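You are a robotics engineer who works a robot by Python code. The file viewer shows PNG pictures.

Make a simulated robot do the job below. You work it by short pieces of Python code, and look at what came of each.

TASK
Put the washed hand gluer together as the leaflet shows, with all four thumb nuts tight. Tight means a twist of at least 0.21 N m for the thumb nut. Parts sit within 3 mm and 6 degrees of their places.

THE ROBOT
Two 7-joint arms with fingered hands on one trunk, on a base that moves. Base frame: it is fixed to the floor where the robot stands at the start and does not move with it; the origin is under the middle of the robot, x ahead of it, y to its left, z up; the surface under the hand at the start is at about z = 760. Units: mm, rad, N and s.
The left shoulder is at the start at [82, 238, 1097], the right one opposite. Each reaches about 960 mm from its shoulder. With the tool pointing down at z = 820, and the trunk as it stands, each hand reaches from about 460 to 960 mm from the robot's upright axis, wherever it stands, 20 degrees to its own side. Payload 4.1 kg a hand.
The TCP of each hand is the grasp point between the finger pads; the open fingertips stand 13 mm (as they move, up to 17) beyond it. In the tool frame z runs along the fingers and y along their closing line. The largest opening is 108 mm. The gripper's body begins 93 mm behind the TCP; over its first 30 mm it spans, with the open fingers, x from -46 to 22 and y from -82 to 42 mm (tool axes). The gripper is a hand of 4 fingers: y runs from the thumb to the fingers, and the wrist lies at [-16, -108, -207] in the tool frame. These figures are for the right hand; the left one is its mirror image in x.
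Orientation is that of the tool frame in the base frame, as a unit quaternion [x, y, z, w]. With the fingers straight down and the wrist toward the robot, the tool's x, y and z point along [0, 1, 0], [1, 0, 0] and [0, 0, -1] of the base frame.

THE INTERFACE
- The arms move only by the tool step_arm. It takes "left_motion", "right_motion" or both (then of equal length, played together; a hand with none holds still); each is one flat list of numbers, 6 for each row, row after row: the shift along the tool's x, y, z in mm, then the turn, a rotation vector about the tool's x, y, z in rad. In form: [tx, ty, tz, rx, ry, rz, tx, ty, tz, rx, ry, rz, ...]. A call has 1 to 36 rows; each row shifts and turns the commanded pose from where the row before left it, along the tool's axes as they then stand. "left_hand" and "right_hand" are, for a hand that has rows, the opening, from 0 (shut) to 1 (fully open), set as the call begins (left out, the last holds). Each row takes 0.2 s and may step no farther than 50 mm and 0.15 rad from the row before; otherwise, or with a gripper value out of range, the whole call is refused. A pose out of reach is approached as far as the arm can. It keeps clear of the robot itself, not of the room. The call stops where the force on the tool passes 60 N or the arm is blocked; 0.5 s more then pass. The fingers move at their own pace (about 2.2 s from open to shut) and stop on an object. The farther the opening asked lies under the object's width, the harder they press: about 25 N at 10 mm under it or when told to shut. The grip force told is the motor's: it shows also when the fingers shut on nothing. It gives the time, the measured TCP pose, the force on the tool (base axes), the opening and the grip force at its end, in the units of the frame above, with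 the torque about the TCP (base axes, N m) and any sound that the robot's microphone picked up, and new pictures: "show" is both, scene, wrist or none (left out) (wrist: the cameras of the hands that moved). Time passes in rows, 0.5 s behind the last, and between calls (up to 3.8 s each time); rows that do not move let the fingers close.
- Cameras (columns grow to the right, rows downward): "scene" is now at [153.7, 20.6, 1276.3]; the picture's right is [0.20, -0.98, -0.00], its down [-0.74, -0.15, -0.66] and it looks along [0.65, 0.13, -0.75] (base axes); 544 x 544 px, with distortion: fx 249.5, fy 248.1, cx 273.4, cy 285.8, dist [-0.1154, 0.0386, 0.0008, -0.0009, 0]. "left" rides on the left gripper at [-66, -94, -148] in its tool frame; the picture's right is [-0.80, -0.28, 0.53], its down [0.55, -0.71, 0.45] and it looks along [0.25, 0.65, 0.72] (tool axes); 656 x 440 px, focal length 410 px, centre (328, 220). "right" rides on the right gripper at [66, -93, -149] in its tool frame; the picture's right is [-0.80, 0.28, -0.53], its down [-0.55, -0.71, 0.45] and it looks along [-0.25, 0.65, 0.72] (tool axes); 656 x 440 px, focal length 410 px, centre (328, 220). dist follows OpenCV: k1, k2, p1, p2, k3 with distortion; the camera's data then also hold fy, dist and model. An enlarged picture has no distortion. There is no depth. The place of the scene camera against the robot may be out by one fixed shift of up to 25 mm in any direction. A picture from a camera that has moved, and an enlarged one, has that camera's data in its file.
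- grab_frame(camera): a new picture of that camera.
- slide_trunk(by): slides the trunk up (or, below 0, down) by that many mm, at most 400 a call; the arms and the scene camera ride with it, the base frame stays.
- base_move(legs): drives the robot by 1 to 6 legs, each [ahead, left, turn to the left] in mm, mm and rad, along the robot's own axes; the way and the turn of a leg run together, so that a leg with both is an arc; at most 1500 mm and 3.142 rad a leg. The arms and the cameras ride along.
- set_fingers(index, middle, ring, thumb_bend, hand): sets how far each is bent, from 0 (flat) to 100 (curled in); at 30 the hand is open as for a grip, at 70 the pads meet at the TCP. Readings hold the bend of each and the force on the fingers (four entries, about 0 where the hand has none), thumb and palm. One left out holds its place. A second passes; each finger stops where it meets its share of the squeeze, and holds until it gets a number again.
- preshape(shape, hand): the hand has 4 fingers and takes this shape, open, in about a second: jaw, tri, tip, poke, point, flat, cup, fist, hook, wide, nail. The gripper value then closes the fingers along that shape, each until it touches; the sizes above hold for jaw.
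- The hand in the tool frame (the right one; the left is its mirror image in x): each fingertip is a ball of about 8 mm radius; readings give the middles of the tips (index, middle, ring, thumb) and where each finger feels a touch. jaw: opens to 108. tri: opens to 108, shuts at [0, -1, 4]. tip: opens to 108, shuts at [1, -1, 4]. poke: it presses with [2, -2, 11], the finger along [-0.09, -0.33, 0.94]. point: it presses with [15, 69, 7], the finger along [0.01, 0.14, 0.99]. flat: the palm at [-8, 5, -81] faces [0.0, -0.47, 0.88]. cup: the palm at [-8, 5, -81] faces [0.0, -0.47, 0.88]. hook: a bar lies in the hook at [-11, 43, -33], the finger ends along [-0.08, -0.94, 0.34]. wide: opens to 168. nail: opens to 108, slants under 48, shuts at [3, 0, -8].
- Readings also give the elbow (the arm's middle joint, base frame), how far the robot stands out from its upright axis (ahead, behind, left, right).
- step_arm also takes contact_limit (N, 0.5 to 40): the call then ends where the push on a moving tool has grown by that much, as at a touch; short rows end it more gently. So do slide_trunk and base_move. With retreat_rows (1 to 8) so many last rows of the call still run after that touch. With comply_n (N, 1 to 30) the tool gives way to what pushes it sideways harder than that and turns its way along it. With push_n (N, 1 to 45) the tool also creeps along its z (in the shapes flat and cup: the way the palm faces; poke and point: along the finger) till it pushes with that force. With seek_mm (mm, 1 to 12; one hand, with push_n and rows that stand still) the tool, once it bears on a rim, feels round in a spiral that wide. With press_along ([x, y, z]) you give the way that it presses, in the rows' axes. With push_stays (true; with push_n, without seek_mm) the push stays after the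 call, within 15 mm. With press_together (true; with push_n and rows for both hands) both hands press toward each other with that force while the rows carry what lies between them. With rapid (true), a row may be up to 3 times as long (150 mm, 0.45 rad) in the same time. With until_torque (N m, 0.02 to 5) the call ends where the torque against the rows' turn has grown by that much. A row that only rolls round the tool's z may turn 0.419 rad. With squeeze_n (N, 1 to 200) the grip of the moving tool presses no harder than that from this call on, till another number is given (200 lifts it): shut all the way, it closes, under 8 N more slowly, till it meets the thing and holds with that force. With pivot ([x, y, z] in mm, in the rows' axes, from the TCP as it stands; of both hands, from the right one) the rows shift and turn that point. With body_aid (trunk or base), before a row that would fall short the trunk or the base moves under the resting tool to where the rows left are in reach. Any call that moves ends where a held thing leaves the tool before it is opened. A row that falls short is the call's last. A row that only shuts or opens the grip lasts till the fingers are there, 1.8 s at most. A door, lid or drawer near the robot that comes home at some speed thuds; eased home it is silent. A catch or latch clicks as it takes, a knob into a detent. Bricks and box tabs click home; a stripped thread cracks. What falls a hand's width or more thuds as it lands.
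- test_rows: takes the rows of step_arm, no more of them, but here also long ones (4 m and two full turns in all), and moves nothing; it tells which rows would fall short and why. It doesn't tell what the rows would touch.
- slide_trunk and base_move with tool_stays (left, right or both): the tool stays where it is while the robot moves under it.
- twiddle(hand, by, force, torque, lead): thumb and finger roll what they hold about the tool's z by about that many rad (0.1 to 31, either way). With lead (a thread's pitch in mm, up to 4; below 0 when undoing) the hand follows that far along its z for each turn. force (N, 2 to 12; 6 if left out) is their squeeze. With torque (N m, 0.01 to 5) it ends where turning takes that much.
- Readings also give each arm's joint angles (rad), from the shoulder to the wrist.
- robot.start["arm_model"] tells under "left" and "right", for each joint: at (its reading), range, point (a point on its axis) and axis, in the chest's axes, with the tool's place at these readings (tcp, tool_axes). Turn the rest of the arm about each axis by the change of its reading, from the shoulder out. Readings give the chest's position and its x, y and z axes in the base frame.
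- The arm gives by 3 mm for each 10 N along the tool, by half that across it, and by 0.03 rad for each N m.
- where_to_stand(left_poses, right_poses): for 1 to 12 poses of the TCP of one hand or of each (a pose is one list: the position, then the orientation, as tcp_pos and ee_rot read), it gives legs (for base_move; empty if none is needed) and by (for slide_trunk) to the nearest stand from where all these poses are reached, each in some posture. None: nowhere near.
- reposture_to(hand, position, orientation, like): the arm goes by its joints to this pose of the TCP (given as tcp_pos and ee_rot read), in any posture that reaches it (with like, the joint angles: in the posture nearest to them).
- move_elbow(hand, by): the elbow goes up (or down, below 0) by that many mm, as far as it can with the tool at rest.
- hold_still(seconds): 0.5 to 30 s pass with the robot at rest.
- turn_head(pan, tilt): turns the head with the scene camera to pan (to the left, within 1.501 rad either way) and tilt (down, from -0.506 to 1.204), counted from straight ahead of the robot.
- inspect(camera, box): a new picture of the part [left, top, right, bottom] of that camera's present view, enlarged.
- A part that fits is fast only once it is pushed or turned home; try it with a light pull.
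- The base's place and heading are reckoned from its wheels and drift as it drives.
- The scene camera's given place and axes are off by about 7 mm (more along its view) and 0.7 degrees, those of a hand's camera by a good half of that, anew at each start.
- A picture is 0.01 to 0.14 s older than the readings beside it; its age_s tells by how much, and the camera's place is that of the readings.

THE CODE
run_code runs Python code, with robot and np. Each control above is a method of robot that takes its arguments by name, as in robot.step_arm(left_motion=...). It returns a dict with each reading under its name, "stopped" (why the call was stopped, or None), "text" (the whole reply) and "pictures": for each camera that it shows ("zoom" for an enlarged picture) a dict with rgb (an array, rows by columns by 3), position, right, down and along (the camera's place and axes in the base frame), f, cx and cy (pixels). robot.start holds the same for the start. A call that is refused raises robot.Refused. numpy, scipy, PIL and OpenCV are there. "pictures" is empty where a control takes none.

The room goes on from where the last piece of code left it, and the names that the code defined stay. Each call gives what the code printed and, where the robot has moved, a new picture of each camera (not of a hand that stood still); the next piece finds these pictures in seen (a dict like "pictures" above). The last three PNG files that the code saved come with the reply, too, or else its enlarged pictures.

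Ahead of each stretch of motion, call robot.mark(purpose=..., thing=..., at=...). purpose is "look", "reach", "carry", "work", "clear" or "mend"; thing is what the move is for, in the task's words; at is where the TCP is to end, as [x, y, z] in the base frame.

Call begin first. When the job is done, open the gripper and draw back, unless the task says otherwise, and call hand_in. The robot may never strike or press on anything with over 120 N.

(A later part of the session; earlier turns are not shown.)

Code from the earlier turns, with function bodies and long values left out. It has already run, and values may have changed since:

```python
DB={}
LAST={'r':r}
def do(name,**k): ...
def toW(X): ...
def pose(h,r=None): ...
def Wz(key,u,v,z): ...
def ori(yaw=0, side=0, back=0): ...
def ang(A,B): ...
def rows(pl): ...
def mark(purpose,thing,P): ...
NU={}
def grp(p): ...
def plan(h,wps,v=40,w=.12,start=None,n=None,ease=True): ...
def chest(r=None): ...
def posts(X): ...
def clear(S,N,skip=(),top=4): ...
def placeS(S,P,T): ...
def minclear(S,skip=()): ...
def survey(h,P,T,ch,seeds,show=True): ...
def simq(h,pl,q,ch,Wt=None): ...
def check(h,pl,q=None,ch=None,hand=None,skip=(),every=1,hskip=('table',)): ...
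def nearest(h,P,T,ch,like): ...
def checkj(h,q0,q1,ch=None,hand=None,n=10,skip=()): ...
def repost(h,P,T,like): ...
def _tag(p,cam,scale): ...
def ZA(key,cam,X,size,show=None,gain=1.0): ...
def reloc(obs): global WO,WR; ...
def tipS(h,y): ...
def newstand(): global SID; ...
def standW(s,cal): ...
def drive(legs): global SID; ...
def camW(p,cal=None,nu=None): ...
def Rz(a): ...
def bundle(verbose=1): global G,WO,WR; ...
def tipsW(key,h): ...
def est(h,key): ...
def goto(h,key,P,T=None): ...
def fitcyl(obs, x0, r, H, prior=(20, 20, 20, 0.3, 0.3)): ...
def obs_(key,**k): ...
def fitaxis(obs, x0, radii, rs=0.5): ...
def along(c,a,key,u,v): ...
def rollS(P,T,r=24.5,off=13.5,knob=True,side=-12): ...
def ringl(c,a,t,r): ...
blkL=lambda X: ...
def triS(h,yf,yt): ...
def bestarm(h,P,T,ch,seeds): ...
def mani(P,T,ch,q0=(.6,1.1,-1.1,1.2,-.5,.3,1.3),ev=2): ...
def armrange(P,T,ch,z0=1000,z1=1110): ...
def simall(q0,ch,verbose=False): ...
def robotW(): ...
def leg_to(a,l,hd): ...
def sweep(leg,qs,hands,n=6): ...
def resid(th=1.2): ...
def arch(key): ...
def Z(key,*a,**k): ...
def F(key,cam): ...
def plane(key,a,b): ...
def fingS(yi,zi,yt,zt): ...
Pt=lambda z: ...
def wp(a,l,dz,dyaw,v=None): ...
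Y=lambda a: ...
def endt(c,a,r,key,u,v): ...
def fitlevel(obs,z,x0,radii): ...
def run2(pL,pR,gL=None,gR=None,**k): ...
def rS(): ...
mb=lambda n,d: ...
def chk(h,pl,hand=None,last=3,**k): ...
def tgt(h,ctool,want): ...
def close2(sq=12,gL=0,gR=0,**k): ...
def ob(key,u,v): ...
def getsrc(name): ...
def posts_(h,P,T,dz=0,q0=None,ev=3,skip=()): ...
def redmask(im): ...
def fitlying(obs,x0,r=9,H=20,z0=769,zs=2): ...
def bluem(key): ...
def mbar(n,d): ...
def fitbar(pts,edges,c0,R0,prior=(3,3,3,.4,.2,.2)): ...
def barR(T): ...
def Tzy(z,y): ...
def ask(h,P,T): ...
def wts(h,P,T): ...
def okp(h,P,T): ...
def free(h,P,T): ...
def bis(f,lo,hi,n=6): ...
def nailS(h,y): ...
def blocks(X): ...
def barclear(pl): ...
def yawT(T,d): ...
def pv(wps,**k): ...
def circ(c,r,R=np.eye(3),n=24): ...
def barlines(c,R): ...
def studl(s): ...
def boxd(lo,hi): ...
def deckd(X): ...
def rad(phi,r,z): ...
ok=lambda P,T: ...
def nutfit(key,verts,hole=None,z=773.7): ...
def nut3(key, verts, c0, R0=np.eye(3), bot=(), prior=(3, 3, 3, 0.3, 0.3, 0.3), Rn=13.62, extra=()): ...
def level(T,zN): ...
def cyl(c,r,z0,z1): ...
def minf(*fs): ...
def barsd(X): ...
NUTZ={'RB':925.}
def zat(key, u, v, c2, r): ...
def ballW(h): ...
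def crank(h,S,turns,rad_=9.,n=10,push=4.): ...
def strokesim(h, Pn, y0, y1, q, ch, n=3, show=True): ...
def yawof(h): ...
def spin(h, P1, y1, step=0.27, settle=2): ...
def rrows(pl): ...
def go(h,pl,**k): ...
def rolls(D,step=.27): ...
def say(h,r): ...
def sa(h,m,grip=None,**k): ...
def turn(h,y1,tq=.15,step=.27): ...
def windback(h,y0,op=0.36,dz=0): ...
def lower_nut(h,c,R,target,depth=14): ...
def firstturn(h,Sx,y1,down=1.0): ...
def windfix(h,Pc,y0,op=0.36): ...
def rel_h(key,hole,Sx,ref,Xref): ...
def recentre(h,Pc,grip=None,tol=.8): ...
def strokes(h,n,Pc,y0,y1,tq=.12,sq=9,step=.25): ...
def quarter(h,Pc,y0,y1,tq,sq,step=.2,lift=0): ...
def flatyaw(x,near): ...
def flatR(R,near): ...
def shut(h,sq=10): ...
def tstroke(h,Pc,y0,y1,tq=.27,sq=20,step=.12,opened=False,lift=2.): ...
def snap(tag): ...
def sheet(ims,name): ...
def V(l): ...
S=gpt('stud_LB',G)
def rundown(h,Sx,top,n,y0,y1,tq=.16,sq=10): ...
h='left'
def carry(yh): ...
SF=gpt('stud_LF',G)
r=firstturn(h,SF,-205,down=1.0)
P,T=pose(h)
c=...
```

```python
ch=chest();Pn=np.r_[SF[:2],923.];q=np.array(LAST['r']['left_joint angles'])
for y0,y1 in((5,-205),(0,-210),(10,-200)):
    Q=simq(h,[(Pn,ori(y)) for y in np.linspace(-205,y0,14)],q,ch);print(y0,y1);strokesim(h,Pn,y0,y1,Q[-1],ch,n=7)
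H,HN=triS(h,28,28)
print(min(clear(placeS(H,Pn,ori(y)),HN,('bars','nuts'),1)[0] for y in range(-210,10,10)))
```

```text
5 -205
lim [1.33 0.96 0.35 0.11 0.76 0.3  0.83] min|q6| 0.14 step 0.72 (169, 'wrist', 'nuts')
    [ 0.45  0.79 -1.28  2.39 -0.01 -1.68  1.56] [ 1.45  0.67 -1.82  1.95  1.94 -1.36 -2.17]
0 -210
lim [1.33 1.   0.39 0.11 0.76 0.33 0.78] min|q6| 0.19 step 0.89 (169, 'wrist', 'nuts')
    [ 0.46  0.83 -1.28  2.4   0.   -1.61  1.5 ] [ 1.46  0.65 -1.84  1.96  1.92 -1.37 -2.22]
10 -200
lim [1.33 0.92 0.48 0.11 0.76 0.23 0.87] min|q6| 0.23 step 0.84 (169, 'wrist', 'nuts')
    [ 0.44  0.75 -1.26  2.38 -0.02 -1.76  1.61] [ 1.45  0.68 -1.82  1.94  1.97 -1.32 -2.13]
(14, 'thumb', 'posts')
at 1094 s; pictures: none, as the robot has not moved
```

```python
CMD={'left':np.array([-46.1,139.9,926.1]),'v':.6}
def upd(h,s2=.9):
    p=pose(h)[0];K=CMD['v']/(CMD['v']+s2);CMD[h]=CMD[h]+K*(p-CMD[h]);CMD['v']=CMD['v']*(1-K)+.05
def shiftrow(h,Pt,fix=False):
    P,T=pose(h);T1=T
    if fix and ang(T,ori(yawof(h)))>.012:T1=ori(yawof(h))
    m=rows([(CMD[h],T),(np.array(Pt,float),T1)]);CMD[h]=np.array(Pt,float);return m
def rundown2(h,Sx,top,n,y0,y1,tq=.17,sq=10):
    for k in range(n):
        Pc=np.r_[Sx[:2],max(922.6,top-.8)];y=yawof(h);up=np.r_[Pc[:2],max(Pc[2],924.6)]
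        r=sa(h,[0.]*12+shiftrow(h,up,True)+rolls(-np.radians(y0-y),.26),grip=.37,until_torque=.45)
        if r['stopped'] or abs(yawof(h)-y0)>4 or max(r[h+'_finger forces'])>2:print('windback trouble');return top
        upd(h)
        r=sa(h,shiftrow(h,Pc)+[0.]*18,grip=0,squeeze_n=sq)
        if r[h+'_finger forces'][4]<3.5:r=sa(h,[0.]*12)
        if r[h+'_width']<16:print('grip trouble');return top
        r=turn(h,y1,tq=tq,step=.24);top-=(y0-yawof(h))/360
        print('   top',round(top,2),[t and t[2] for t in r.get(h+'_touch',[])],'cmd',CMD[h].round(1),'el',toW(r[h+'_elbow'])[2].round())
        if r['stopped'] or abs(yawof(h)-y1)>4 or r[h+'_width']<16 or r[h+'_moment'][2]>.1:return top
        upd(h)
    return top
topF=925.4-145/360
topF=rundown2(h,SF,topF,3,5,-205)
```

```text
t 1101 P [-40.  144.  923.7] yaw 5 F [-0.5, 0.0, -0.1] Mz 0.0 w 39.0 ff 0.0 0.0 q [ 0.2  0.5 -0.9  2.3 -0.1 -1.7  1.1] 
  t 1102 P [-40.1 144.  923.7] yaw 5 F [0.1, -0.1, -0.4] Mz -0.02 w 19.2 ff 3.1 6.3 q [ 0.2  0.5 -0.9  2.3 -0.1 -1.7  1.1] 
  t 1106 P [-40.4 144.  923.9] yaw -204 F [-0.7, 2.3, 0.0] Mz 0.01 w 20.9 ff 4.6 8.6 q [ 1.1  0.7 -1.4  2.   1.8 -1.7 -2.1] 
   top 924.42 [3.7, 4.2, None, 3.4] cmd [-41.4 143.  924.2] el 1241.0
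  t 1112 P [-41.9 142.6 924.7] yaw 5 F [0.2, 0.7, 0.6] Mz -0.02 w 40.4 ff 0.0 0.1 q [ 0.2  0.6 -0.9  2.3 -0.1 -1.7  1.2] 
  t 1113 P [-39.4 143.2 924. ] yaw 5 F [2.6, -0.3, 0.0] Mz 0.0 w 20.8 ff 1.6 0.5 q [ 0.2  0.6 -0.9  2.3 -0.1 -1.7  1.2] 
  t 1114 P [-40.9 143.6 923.7] yaw 5 F [-0.9, 2.3, 1.8] Mz -0.02 w 19.1 ff 3.4 7.2 q [ 0.2  0.6 -0.9  2.3 -0.1 -1.7  1.2] 
  t 1118 P [-41.3 142.5 923.2] yaw -205 F [-2.4, -3.6, 0.3] Mz 0.05 w 20.3 ff 5.6 7.9 q [ 1.2  0.7 -1.5  2.   1.8 -1.7 -2.1] 
   top 923.83 [3.8, 3.8, None, 2.5] cmd [-41.4 143.  923.6] el 1247.0
  t 1124 P [-41.9 142.6 922.9] yaw 5 F [1.4, -0.4, 0.5] Mz 0.01 w 40.3 ff 0.0 0.0 q [ 0.2  0.6 -1.   2.3 -0.1 -1.7  1.2] 
  t 1125 P [-39.9 142.8 922.8] yaw 5 F [0.5, 0.1, 0.2] Mz -0.02 w 20.9 ff 1.9 1.7 q [ 0.2  0.6 -1.   2.3 -0.1 -1.7  1.2] 
  t 1126 P [-39.6 142.9 922.5] yaw 5 F [0.8, 1.6, 0.5] Mz -0.02 w 21.0 ff 3.1 5.3 q [ 0.2  0.6 -1.   2.3 -0.1 -1.7  1.2] 
  t 1130 P [-40.  143.2 922.3] yaw -205 F [0.0, -1.7, -0.5] Mz 0.01 w 21.2 ff 4.0 7.6 q [ 1.2  0.7 -1.5  2.   1.8 -1.6 -2.1] 
   top 923.25 [3.9, 4.3, None, 2.1] cmd [-41.4 143.  923. ] el 1255.0
at 1130 s; pictures: scene, left
```

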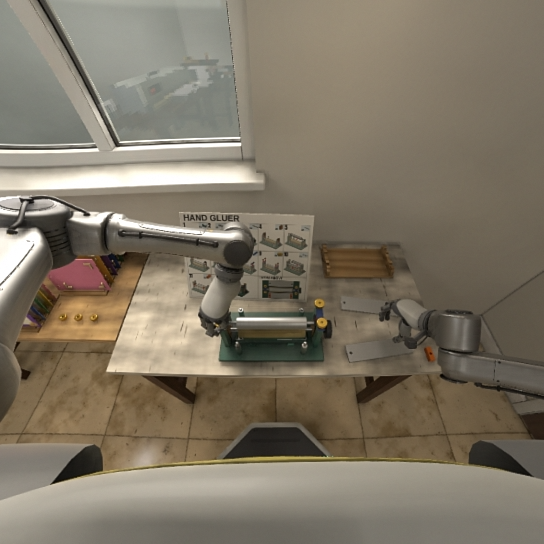

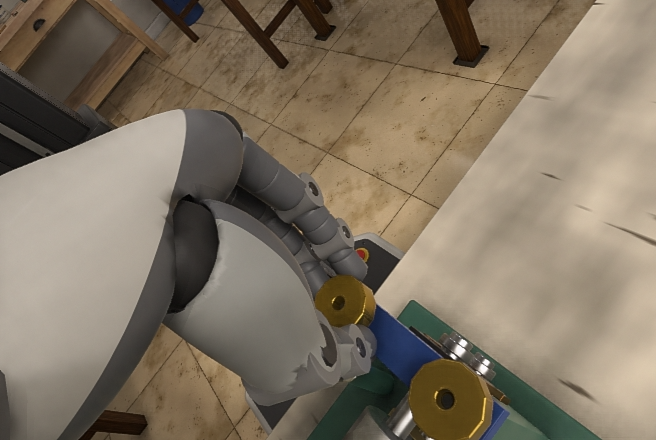

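```python
Z('lf9','left',[290,255,520,440],'a.png',gain=1.2)
```

```text
at 1130 s; pictures: a.png
```

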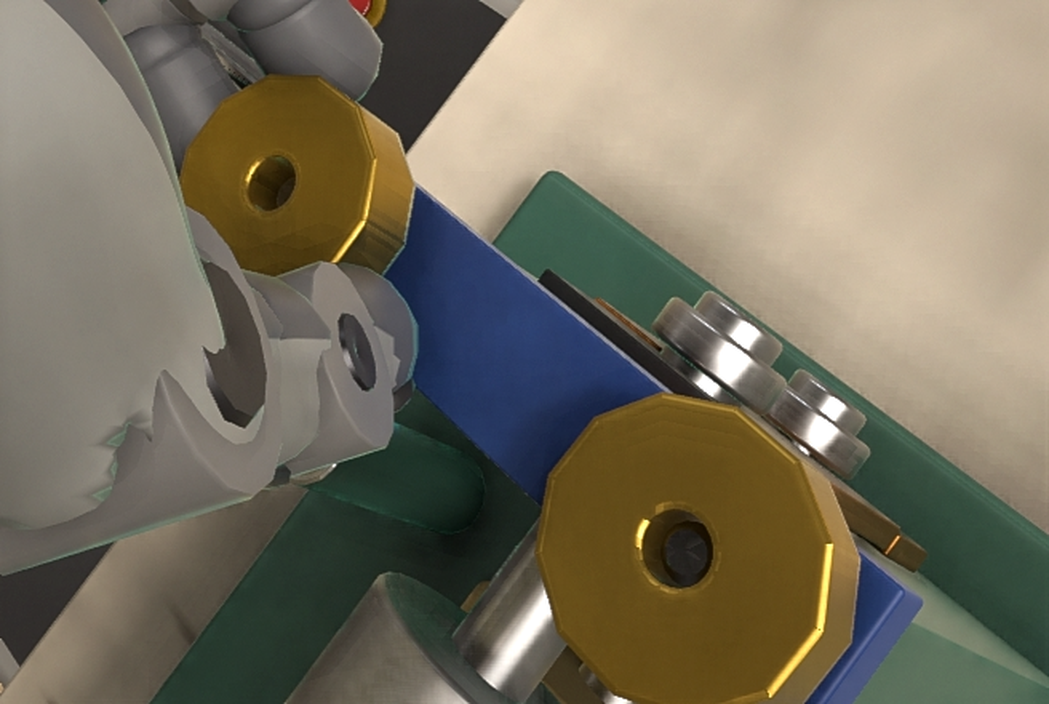

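```python
cB,RB_=nut3('lf9',[(662,393),(742,407),(802,464),(834,545),(824,630),(771,698),(594,417),(548,477),(537,555),(561,634)],np.r_[S[:2],921],extra=[('lf9',677,547,2)],prior=(3,3,3,.02,.02,.3))
cF,RF_=nut3('lf9',[(268,74),(318,77),(358,110),(376,160),(366,220),(181,176),(189,146)],np.r_[SF[:2],923],bot=[(414,183),(406,243),(402,134)],extra=[('lf9',270,182,2)],prior=(3,3,3,.02,.02,.3))
print(cF-cB,SF-S)
print(rel_h('lf9',(270,182),SF,(677,547),np.r_[S[:2],921.0]))
```

```text
nut top [ 21.89 142.94 924.47] tilt [-0.1  0.7] vertex ang 12.6 sd [0.16 0.06 0.5 ] [0.7 0.7 0.2] rms 1.09
nut top [-40.74 143.38 921.52] tilt [1.2 2.7] vertex ang 12.7 sd [0.31 0.04 0.45] [0.4 0.4 0.2] rms 4.93
[-62.64   0.44  -2.96] [-60.03   0.59   0.06]
off [-1.8 -0.1  0.6] z 923.61 miss 0.14
923.6125413180987
at 1130 s; pictures: none, as the robot has not moved
```

```python
topF=rundown2(h,SF,923.4,4,5,-205)
```

```text
t 1135 P [-42.7 143.9 923.8] yaw 5 F [0.3, -0.1, -0.2] Mz -0.01 w 40.6 ff 0.0 0.0 q [ 0.2  0.6 -1.   2.4 -0.1 -1.7  1.2] 
  t 1136 P [-41.  144.2 922.8] yaw 5 F [0.9, 1.2, 0.7] Mz -0.02 w 20.1 ff 2.1 4.0 q [ 0.2  0.6 -1.   2.3 -0.1 -1.7  1.2] 
  t 1140 P [-41.2 142.7 922. ] yaw -205 F [-0.9, -2.6, 0.2] Mz 0.04 w 20.0 ff 3.7 5.4 q [ 1.2  0.7 -1.5  2.   1.8 -1.6 -2.1] 
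   top 922.82 [3.6, 3.9, None, 3.4] cmd [-41.4 143.  922.6] el 1270.0
  t 1146 P [-41.9 143.  927.4] yaw 5 F [0.3, 0.1, 0.0] Mz -0.02 w 38.3 ff 0.1 0.0 q [ 0.3  0.7 -1.   2.4 -0.1 -1.7  1.3] 
  t 1147 P [-43.1 144.2 922.9] yaw 5 F [0.4, -0.8, -0.8] Mz -0.03 w 18.8 ff 3.8 6.2 q [ 0.2  0.7 -1.   2.4 -0.1 -1.7  1.3] 
  t 1151 P [-41.2 142.6 922.4] yaw -205 F [0.7, -0.6, 0.5] Mz 0.01 w 17.2 ff 5.3 6.4 q [ 1.3  0.7 -1.6  2.   1.8 -1.6 -2.1] 
   top 922.23 [4.5, 4.1, None, 2.6] cmd [-41.4 143.  922.6] el 1284.0
  t 1156 P [-41.5 143.4 924.4] yaw 5 F [-0.1, 0.0, 0.2] Mz 0.0 w 38.3 ff 0.0 0.1 q [ 0.3  0.7 -1.1  2.4 -0.1 -1.7  1.3] 
  t 1157 P [-41.1 143.5 920.1] yaw 5 F [0.3, 0.0, 1.4] Mz 0.04 w 20.5 ff 5.8 7.6 q [ 0.3  0.7 -1.1  2.3 -0.1 -1.7  1.3] 
  t 1161 P [-41.8 143.9 921.4] yaw -205 F [-0.6, 1.6, 0.2] Mz 0.02 w 17.6 ff 5.4 9.3 q [ 1.3  0.7 -1.7  2.   1.8 -1.5 -2.1] 
   top 921.65 [4.8, 3.9, None, 3.0] cmd [-41.4 143.  922.6] el 1296.0
  t 1167 P [-41.1 143.9 924.9] yaw 5 F [-0.4, 0.3, 0.2] Mz -0.01 w 38.6 ff 0.0 0.0 q [ 0.3  0.7 -1.1  2.4 -0.1 -1.7  1.4] 
  t 1168 P [-40.4 142.5 922.9] yaw 5 F [0.3, 1.1, -0.4] Mz 0.02 w 19.7 ff 3.5 3.7 q [ 0.3  0.7 -1.1  2.4 -0.1 -1.7  1.4] 
STOPPED: stopped in row 14 (left hand): the torque grew by the amount asked; the commanded pose is now the measured one
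  t 1171 P [-41.6 141.7 922.1] yaw -163 F [0.5, -1.1, 0.3] Mz 0.07 w 18.6 ff 7.0 8.8 q [ 1.3  0.9 -1.6  2.   2.  -1.2 -1.7] ['stopped in row 14 (left hand): the torque grew by the amount asked; the commanded pose is now the measured one']
   top 921.18 [5.6, 4.2, None, 3.2] cmd [-41.4 143.  922.6] el 1310.0
at 1171 s; pictures: scene, left
```

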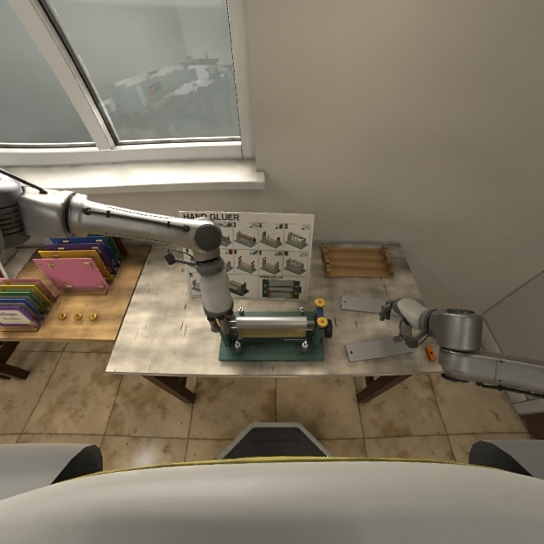

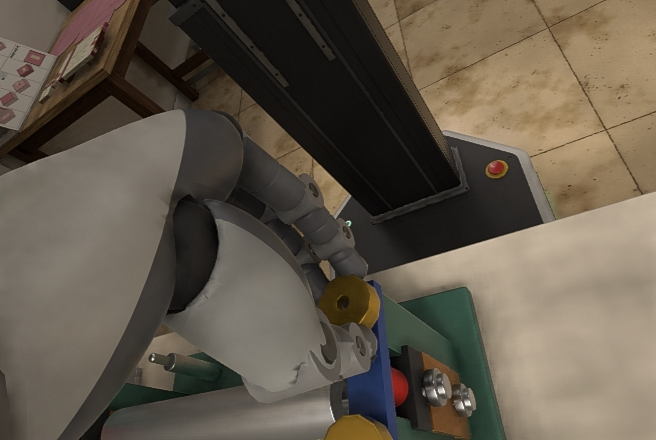

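```python
Z('lf10','left',[290,255,410,350],'a.png',gain=1.4)
```

```text
at 1171 s; pictures: a.png
```

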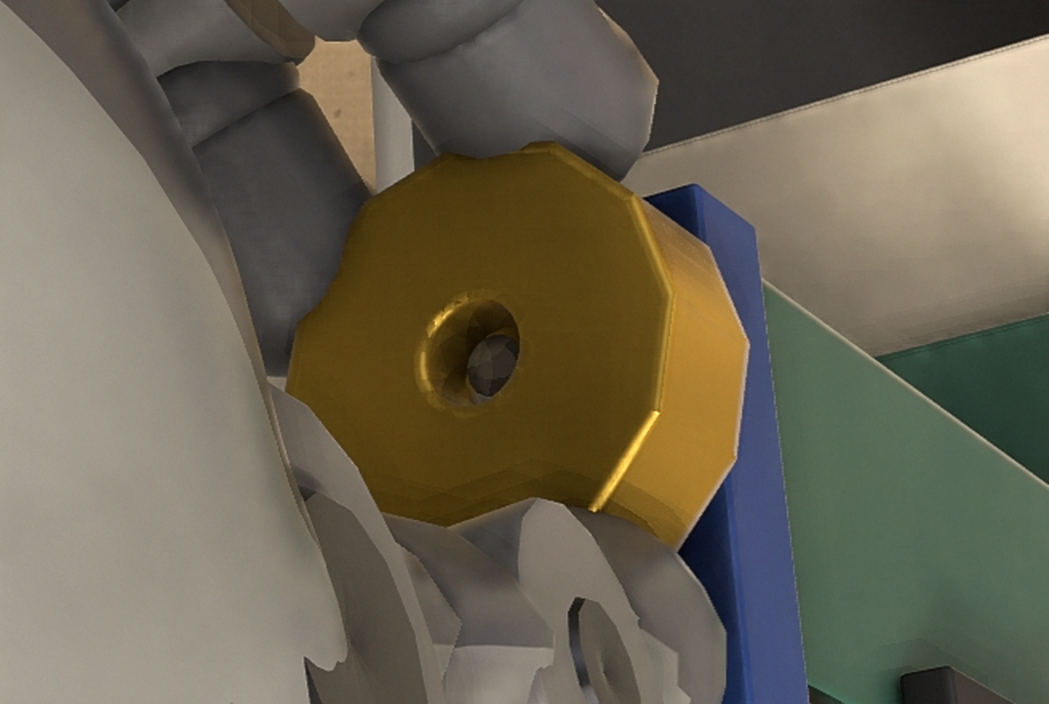

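```python
x=nutfit('lf10',[(556,142),(635,195),(674,294),(661,410),(598,512),(445,153)],(470,352),z=921.15)
def tstroke2(h,Pc,y0,y1,tq=.29,sq=22,step=.07,elbow=None):
    y=yawof(h);m0=[0.]*12+shiftrow(h,np.array(Pc)+[0,0,3.],True);m1=rolls(-np.radians(y0-y),.22)
    if elbow:
        sa(h,m0,grip=.37);do('move_elbow',hand=h,by=float(elbow));r=sa(h,m1,until_torque=.45)
    else:r=sa(h,m0+m1,grip=.37,until_torque=.45)
    if r['stopped'] or max(r[h+'_finger forces'])>2:print('windback trouble');return r
    upd(h)
    r=sa(h,shiftrow(h,Pc)+[0.]*6,grip=.3);upd(h)
    r=sa(h,shiftrow(h,Pc)+[0.]*18,grip=0,squeeze_n=sq)
    if r[h+'_width']<16:print('grip trouble');return r
    print('     ',r.get(h+'_touch'),r[h+'_finger forces'])
    r=turn(h,y1,tq=tq,step=step)
    print('     ',r.get(h+'_touch'),r[h+'_finger forces'],r[h+'_moment'])
    return r
CMD['v']=.5;upd(h)
y0=flatyaw(x,-55);print(y0)
r=tstroke2(h,np.r_[SF[:2],921.6],y0,y0-84,tq=.3,elbow=-130,step=.08)
Z('lf11','left',[290,255,410,350],'a.png',gain=1.4)
```

```text
centre [-41.  142.5] hole [-41.3 142.3] R 14.02 flat normal 17.157514960577885 rms 0.24
-42.842485039422115
  t 1173 P [-41.5 142.2 924.3] yaw -163 F [-0.4, 0.4, 0.6] Mz 0.01 w 40.1 ff 0.0 0.1 q [ 1.3  0.9 -1.6  2.   2.  -1.2 -1.7] 
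  t 1177 P [-41.5 142.3 925.7] yaw -43 F [-0.1, 0.7, -0.4] Mz -0.01 w 40.1 ff 0.1 0.1 q [ 0.2  0.8 -0.8  2.4  0.4 -1.2  0.4] 
  t 1178 P [-40.8 143.6 922. ] yaw -43 F [-0.4, -0.5, 0.1] Mz -0.02 w 34.6 ff 0.1 0.0 q [ 0.2  0.8 -0.8  2.4  0.4 -1.2  0.4] 
  t 1180 P [-40.7 144.1 921.5] yaw -43 F [2.7, 1.2, -0.1] Mz -0.07 w 18.5 ff 11.9 19.9 q [ 0.2  0.8 -0.8  2.4  0.4 -1.2  0.4] 
      [[-7.0, 10.8, 3.5], [7.0, 11.2, 3.2], None, [-1.4, -13.5, 3.0]] [11.9, 11.6, 0.0, 0.1, 19.9, 0.0]
STOPPED: stopped in row 14 (left hand): the torque grew by the amount asked; the commanded pose is now the measured one
  t 1184 P [-39.5 143.2 921.9] yaw -99 F [0.9, 0.5, -0.9] Mz 0.29 w 17.0 ff 12.7 20.5 q [ 0.6  1.  -1.   2.2  1.4 -1.  -0.6] ['stopped in row 14 (left hand): the torque grew by the amount asked; the commanded pose is now the measured one']
      [[-7.1, 13.8, 4.9], [7.0, 8.7, 2.8], None, [1.4, -12.4, 2.2]] [12.7, 15.4, 0.1, 0.1, 20.5, 0.0] [-0.05, 0.0, 0.29]
at 1184 s; pictures: scene, left, a.png
```

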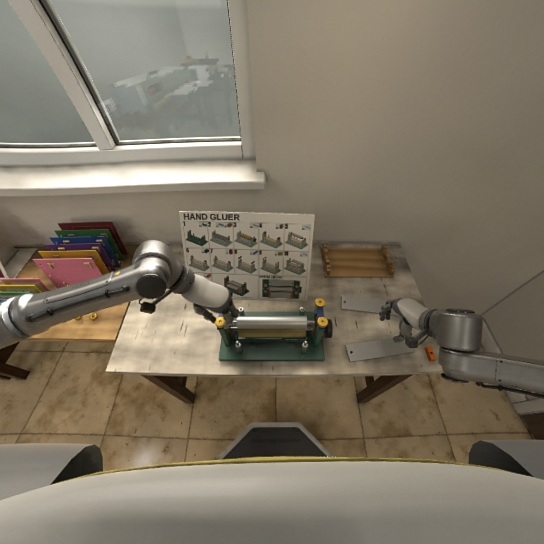

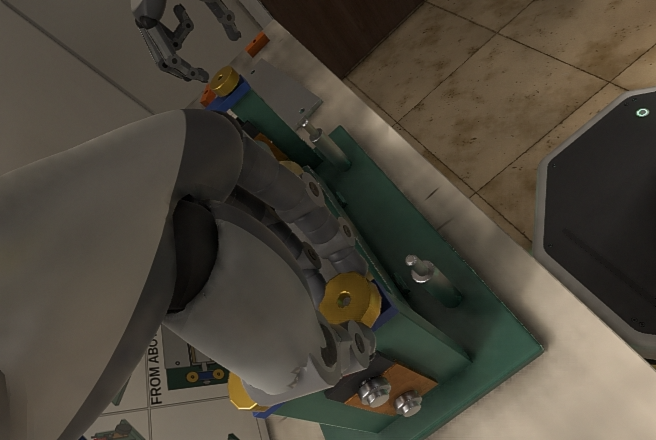

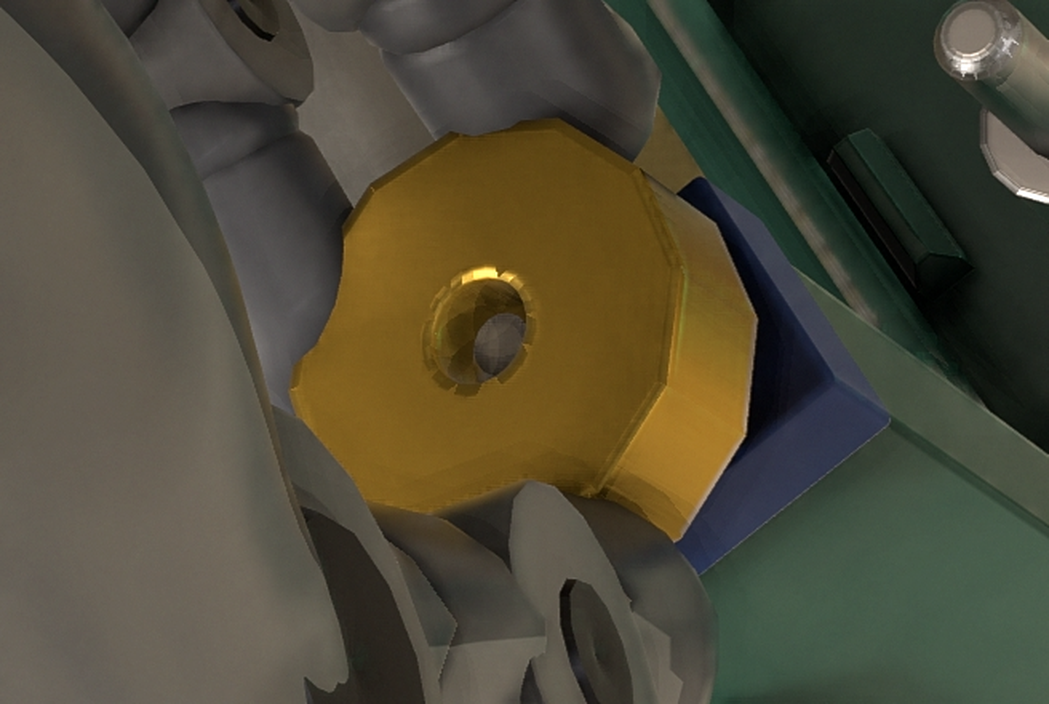

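```python
ms=[]
for i in range(2):
    r=do('hold_still',seconds=.5);ms.append(r['left_moment']);print(r['left_moment'],r['left_wrist_force'],r.get('left_touch'))
x=nutfit('lf11',[(560,119),(641,168),(684,267),(669,384),(605,490),(451,132),(372,187),(291,391)],(479,330),z=921.0)
ZA('lb12','scene',np.r_[S[:2],921],30,'a.png',1.2)
```

```text
[-0.08, -0.03, 0.3] [-0.3, 0.2, 0.3] [[-7.0, 13.5, 5.4], [6.7, 8.8, 4.1], None, [0.6, -13.2, 2.3]]
[-0.02, -0.04, 0.3] [0.8, 1.1, -0.2] [[-7.1, 13.5, 4.8], [6.7, 8.5, 3.7], None, [0.9, -13.7, 1.9]]
centre [-40.2 143.8] hole [-40.2 143.6] R 14.06 flat normal 21.840246475596278 rms 0.2
at 1186 s; pictures: scene, a.png
```

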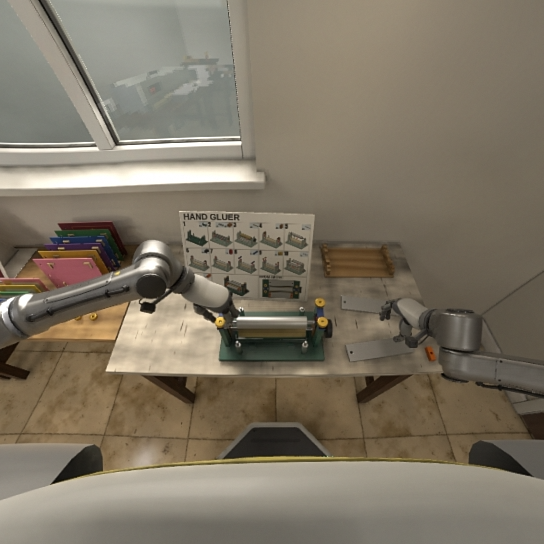

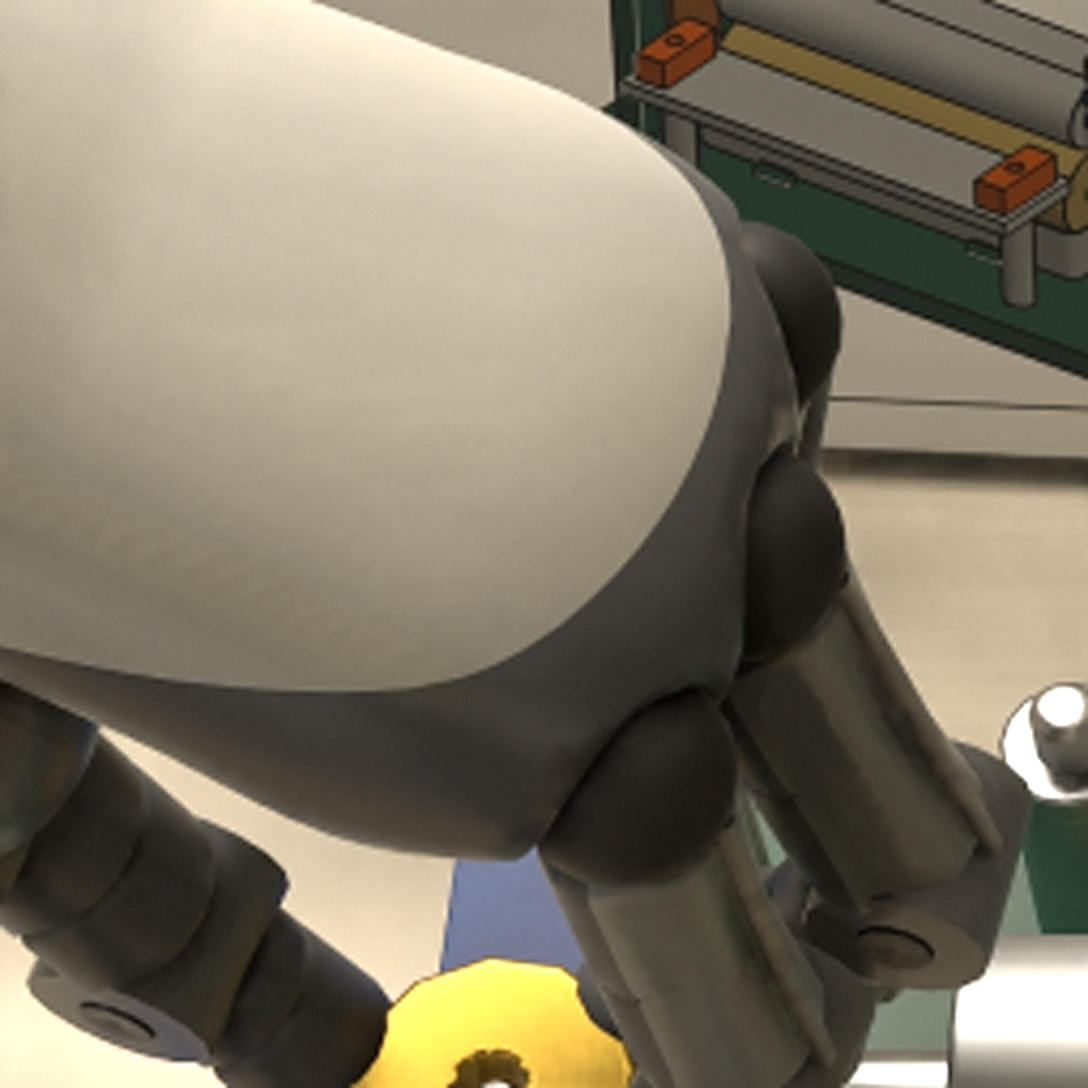

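```python
NUTZ['LF']=921.0
CMD['v']=.5;upd(h);T=pose(h)[1];Pc=np.r_[S[:2],921.6];y0=-62.4
mark('reach','thumb nut',Pc)
pl=plan(h,[(CMD[h]+[0,0,20],ori(-97),12),(np.r_[-12,142.7,946],ori(-80),20),(Pc+[0,0,20],ori(y0),15),(Pc+[0,0,3],ori(y0),8)],w=.1,start=(CMD[h].copy(),T))
chk(h,pl,hand=triS(h,27,27))
r=sa(h,[0.]*18+rows(pl),grip=.38);CMD[h]=Pc+[0,0,3];upd(h)
Z('lb13','left',[290,255,410,350],'a.png',gain=1.4)
```

```text
left 13 rows; min lim 0.25 min clear [(0, 'thumb', 'nuts', '0'), (2, 'thumb', 'nuts', '12')] q_end [ 0.46  0.91 -0.87  2.19  0.89 -1.    0.06]
  t 1190 P [ 19.3 141.2 923.8] yaw -63 F [-0.2, 0.9, 0.3] Mz 0.01 w 40.3 ff 0.0 0.1 q [ 0.5  0.9 -0.9  2.2  0.9 -1.   0.1]
at 1190 s; pictures: scene, left, a.png
```

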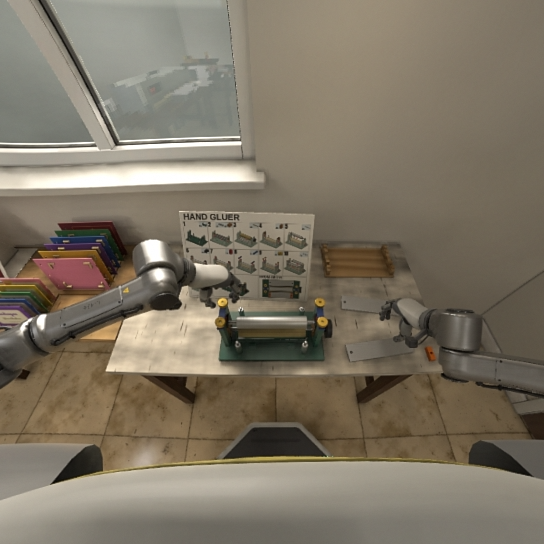

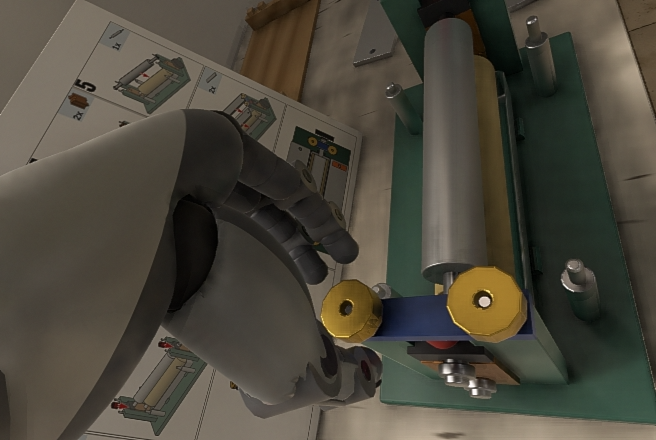

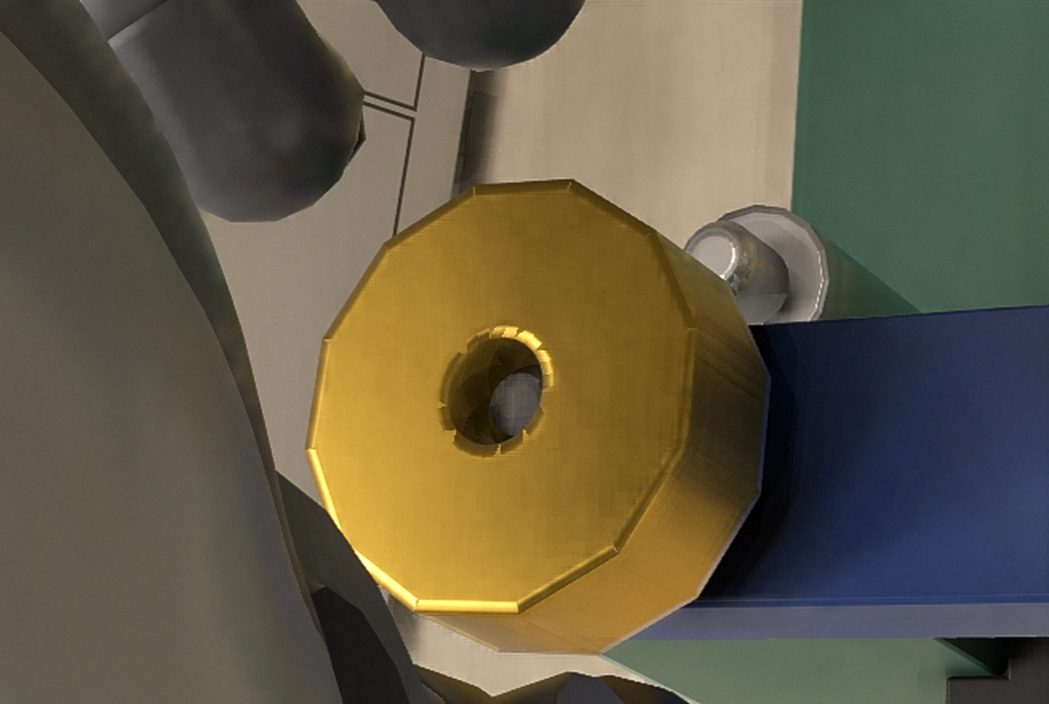

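```python
x=nutfit('lb13',[(473,183),(573,179),(656,230),(696,329),(686,445),(620,553),(519,613),(412,612),(305,448),(323,338),(386,242)],(496,390),z=921.0)
CMD[h]=np.array([19.3,141.0,924.2]);mark('work','thumb nut',Pc)
r=sa(h,shiftrow(h,Pc)+[0.]*24,grip=0,squeeze_n=22)
print('     ',r.get(h+'_touch'),r[h+'_finger forces'])
if r['left_width']>16:
    r=turn(h,-62-66,tq=.31,step=.07);print('     ',r.get(h+'_touch'),r[h+'_finger forces'],r[h+'_moment'])
Z('lb14','left',[290,255,410,350],'a.png',gain=1.4)
```

```text
centre [ 18.6 142.6] hole [ 18.5 142.6] R 14.09 flat normal 27.305699534346637 rms 0.08
  t 1191 P [ 20.3 144.2 922. ] yaw -63 F [2.1, -0.2, 0.5] Mz -0.09 w 16.9 ff 12.2 16.9 q [ 0.5  0.9 -0.9  2.2  0.9 -1.   0.1] 
      [[-7.8, 11.1, 5.7], [7.7, 9.7, 3.8], None, [-0.2, -14.0, 2.7]] [12.2, 8.0, 0.0, 0.1, 16.9, 0.0]
STOPPED: stopped in row 8 (left hand): the torque grew by the amount asked; the commanded pose is now the measured one
  t 1194 P [ 22.8 142.6 922.2] yaw -86 F [3.9, 0.3, 0.5] Mz 0.22 w 15.0 ff 16.0 19.2 q [ 0.6  1.  -0.9  2.1  1.3 -1.  -0.5] ['stopped in row 8 (left hand): the torque grew by the amount asked; the commanded pose is now the measured one']
      [[-8.2, 13.0, 5.6], [6.1, 9.3, 3.9], None, [-0.3, -13.4, 3.2]] [16.0, 10.0, 0.0, 0.1, 19.2, 0.1] [-0.04, -0.02, 0.22]
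at 1194 s; pictures: scene, left, a.png
```

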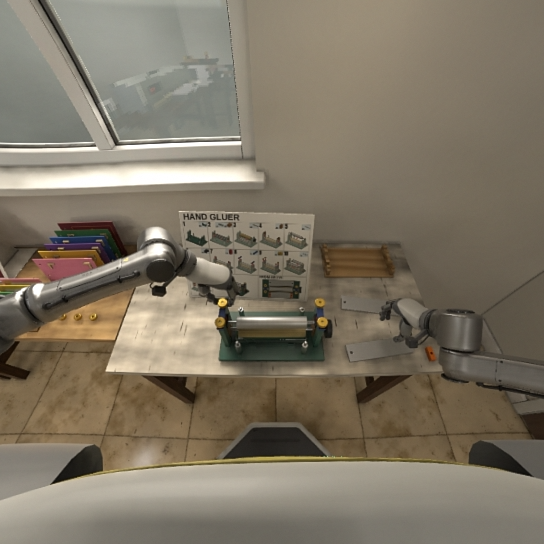

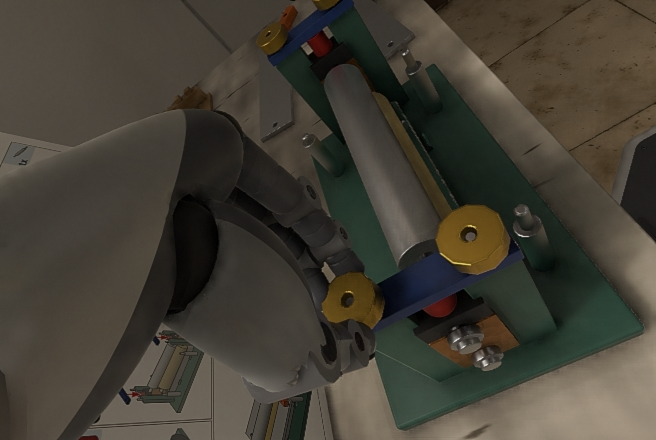

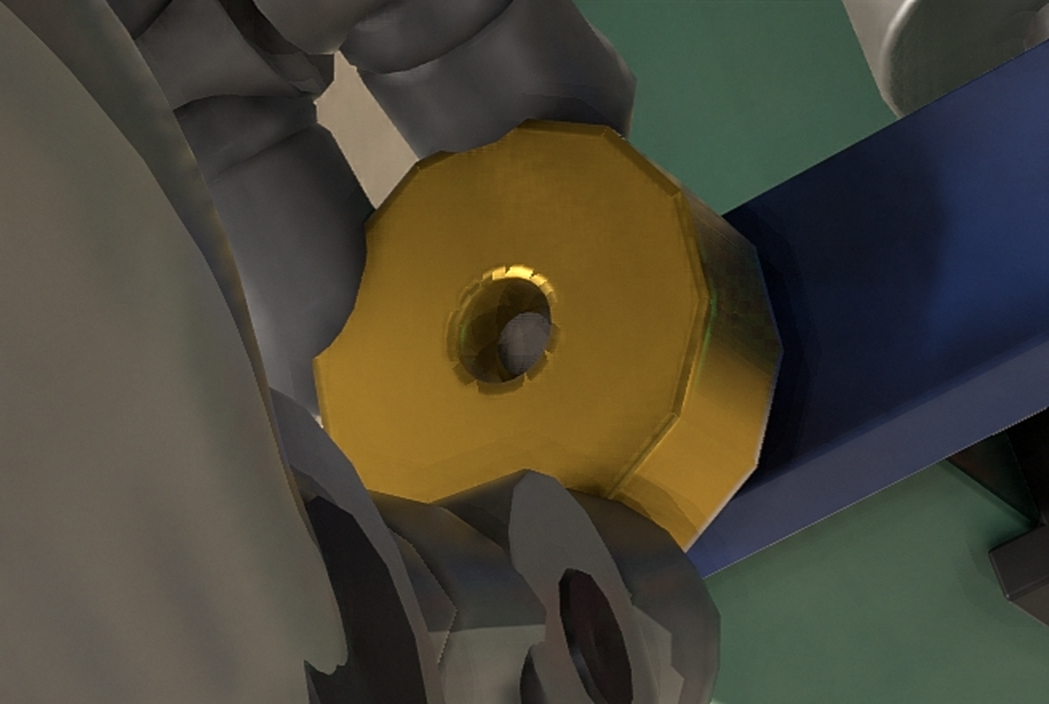

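```python
x=nutfit('lb14',[(530,119),(609,125),(683,191),(708,299),(679,418),(313,361),(420,162)],(503,330),z=921.0)
r=turn(h,yawof(h)-36,tq=.13,step=.05);print('     ',r.get(h+'_touch'),r[h+'_finger forces'],r[h+'_moment'])
Z('lb15','left',[290,255,410,350],'a.png',gain=1.4)
```

```text
centre [ 19.9 142.5] hole [ 20.2 142.5] R 13.93 flat normal 24.241757128281314 rms 0.32
  t 1198 P [ 23.5 140.6 922.2] yaw -123 F [9.3, -3.4, -1.0] Mz 0.23 w 12.8 ff 20.0 16.6 q [ 0.8  0.9 -1.   1.9  1.7 -1.3 -1.2] 
      [[-12.6, 11.7, 5.2], [5.5, 8.7, 3.4], None, [-0.8, -10.8, 1.7]] [20.0, 17.5, 0.1, 0.0, 16.6, 0.0] [-0.08, -0.01, 0.23]
at 1198 s; pictures: scene, left, a.png
```

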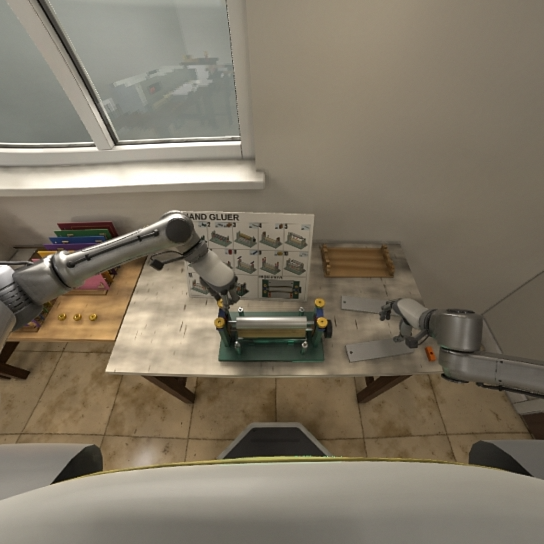

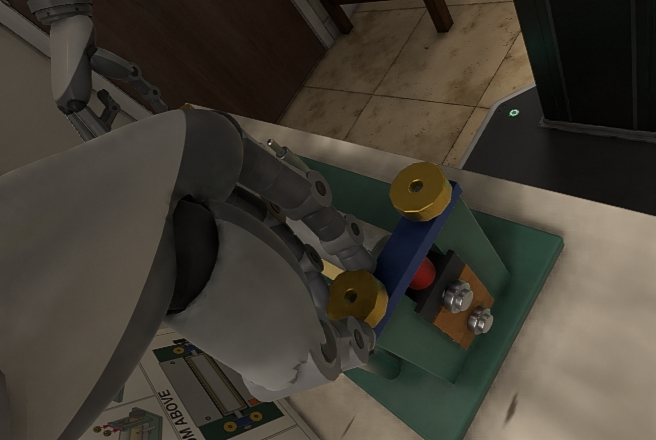

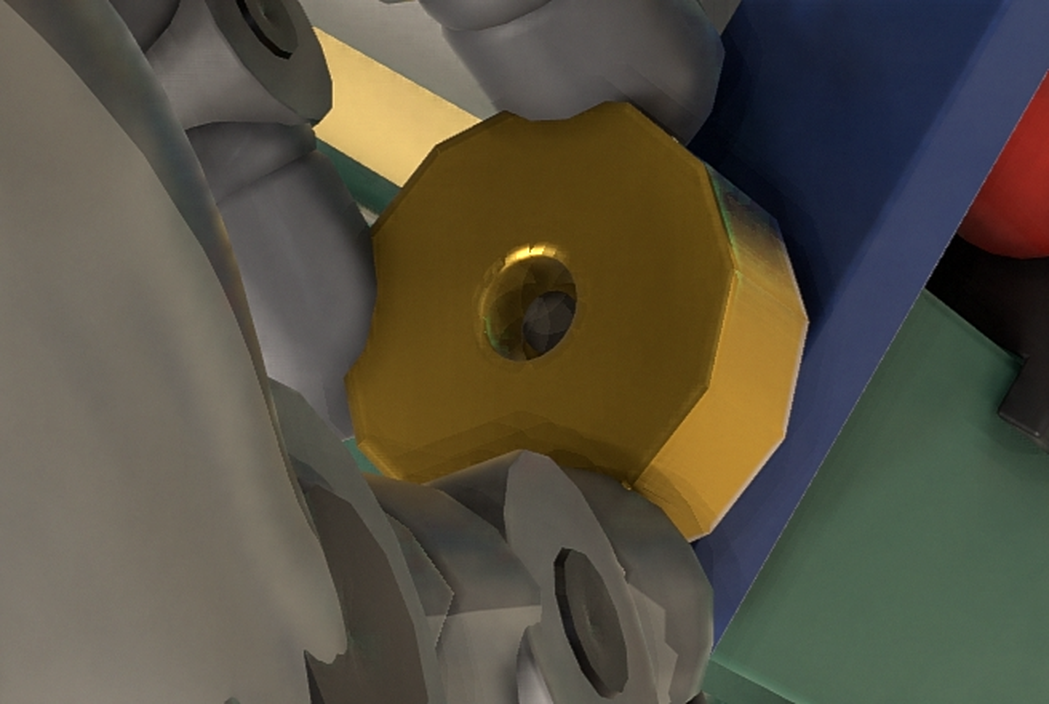

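```python
x=nutfit('lb15',[(626,102),(706,165),(735,273),(711,387),(636,483),(436,146),(371,230),(358,444),(507,110)],(527,304),z=921.0)
```

```text
centre [ 19.9 141.2] hole [ 19.7 141. ] R 14.05 flat normal 21.066868310606434 rms 0.44
at 1198 s; pictures: none, as the robot has not moved
```

```python
CMD[h]=np.array([22.7,141.2,922.0]);CMD['v']=1.
y0=flatyaw(x,-62);y=yawof(h);Pc=np.array([17.3,142.4,921.4])
r=sa(h,[0.]*12+shiftrow(h,Pc+[0,0,3],True)+rolls(-np.radians(y0-y),.2),grip=.36);upd(h)
Z('lb16','left',[290,255,410,350],'a.png',gain=1.4)
```

```text
t 1203 P [ 16.3 145.6 923.7] yaw -69 F [-0.6, -0.7, -0.2] Mz -0.02 w 39.2 ff 0.1 0.0 q [ 0.5  1.  -0.9  2.2  1.  -1.  -0.1]
at 1203 s; pictures: scene, left, a.png
```

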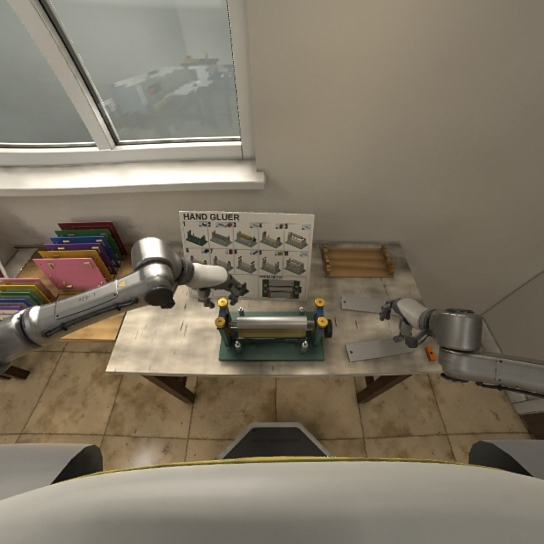

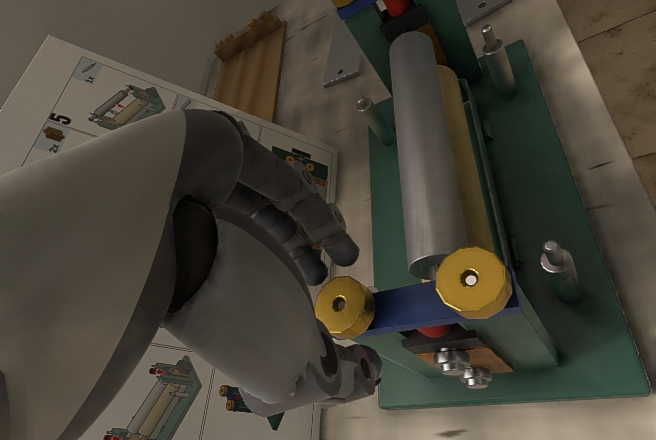

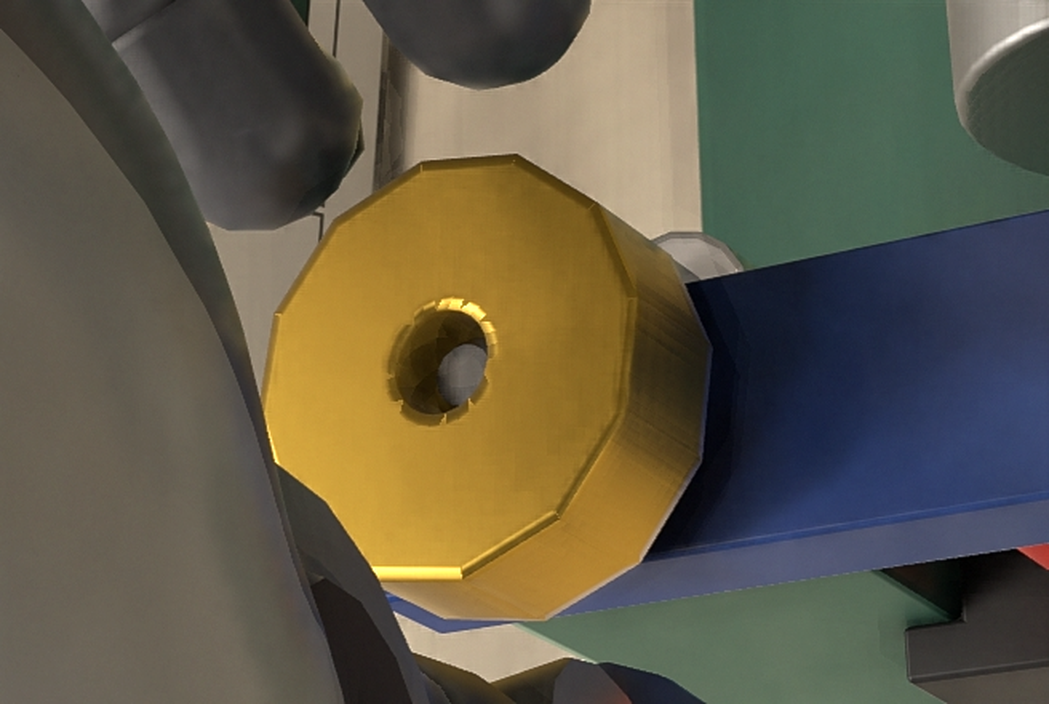

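```python
r=sa(h,[1.3,3.3,2.7,0,0,0.]+[0.]*6,grip=.3)
r=sa(h,[0.]*24,grip=0,squeeze_n=25)
print('     ',r.get(h+'_touch'),r[h+'_finger forces'])
Z('lb17','left',[290,255,410,350],'b.png',gain=1.4)
if r['left_width']>15:
    m0=r['left_moment'][2]
    r=turn(h,yawof(h)-56,tq=float(np.clip(.33-m0,.3,.4)),step=.06);print('     ',r.get(h+'_touch'),r[h+'_finger forces'],r[h+'_moment'])
Z('lb18','left',[290,255,410,350],'a.png',gain=1.4)
```

```text
t 1204 P [ 19.1 142.7 923.3] yaw -69 F [0.3, 0.2, 0.8] Mz 0.01 w 31.5 ff 0.0 0.1 q [ 0.5  0.9 -0.9  2.2  1.  -1.  -0.1] 
  t 1205 P [ 20.2 143.2 923.3] yaw -70 F [-0.5, 3.0, -1.0] Mz -0.08 w 16.3 ff 13.0 23.9 q [ 0.5  0.9 -0.9  2.2  1.  -1.  -0.1] 
      [[-7.8, 10.5, 4.4], [7.2, 9.9, 3.3], None, [-1.0, -14.2, 3.0]] [13.0, 10.9, 0.0, 0.1, 23.9, 0.0]
STOPPED: stopped in row 17 (left hand): the torque grew by the amount asked; the commanded pose is now the measured one
  t 1210 P [ 20.3 141.6 922.6] yaw -119 F [3.3, 1.2, -0.4] Mz 0.3 w 15.4 ff 14.9 25.4 q [ 0.8  0.9 -1.   1.9  1.7 -1.2 -1.1] ['stopped in row 17 (left hand): the torque grew by the amount asked; the commanded pose is now the measured one']
      [[-8.0, 12.0, 3.8], [7.1, 10.6, 2.6], None, [1.5, -13.2, 2.7]] [14.9, 17.8, 0.0, 0.0, 25.4, 0.1] [-0.08, 0.0, 0.3]
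at 1210 s; pictures: scene, left, b.png, a.png
```

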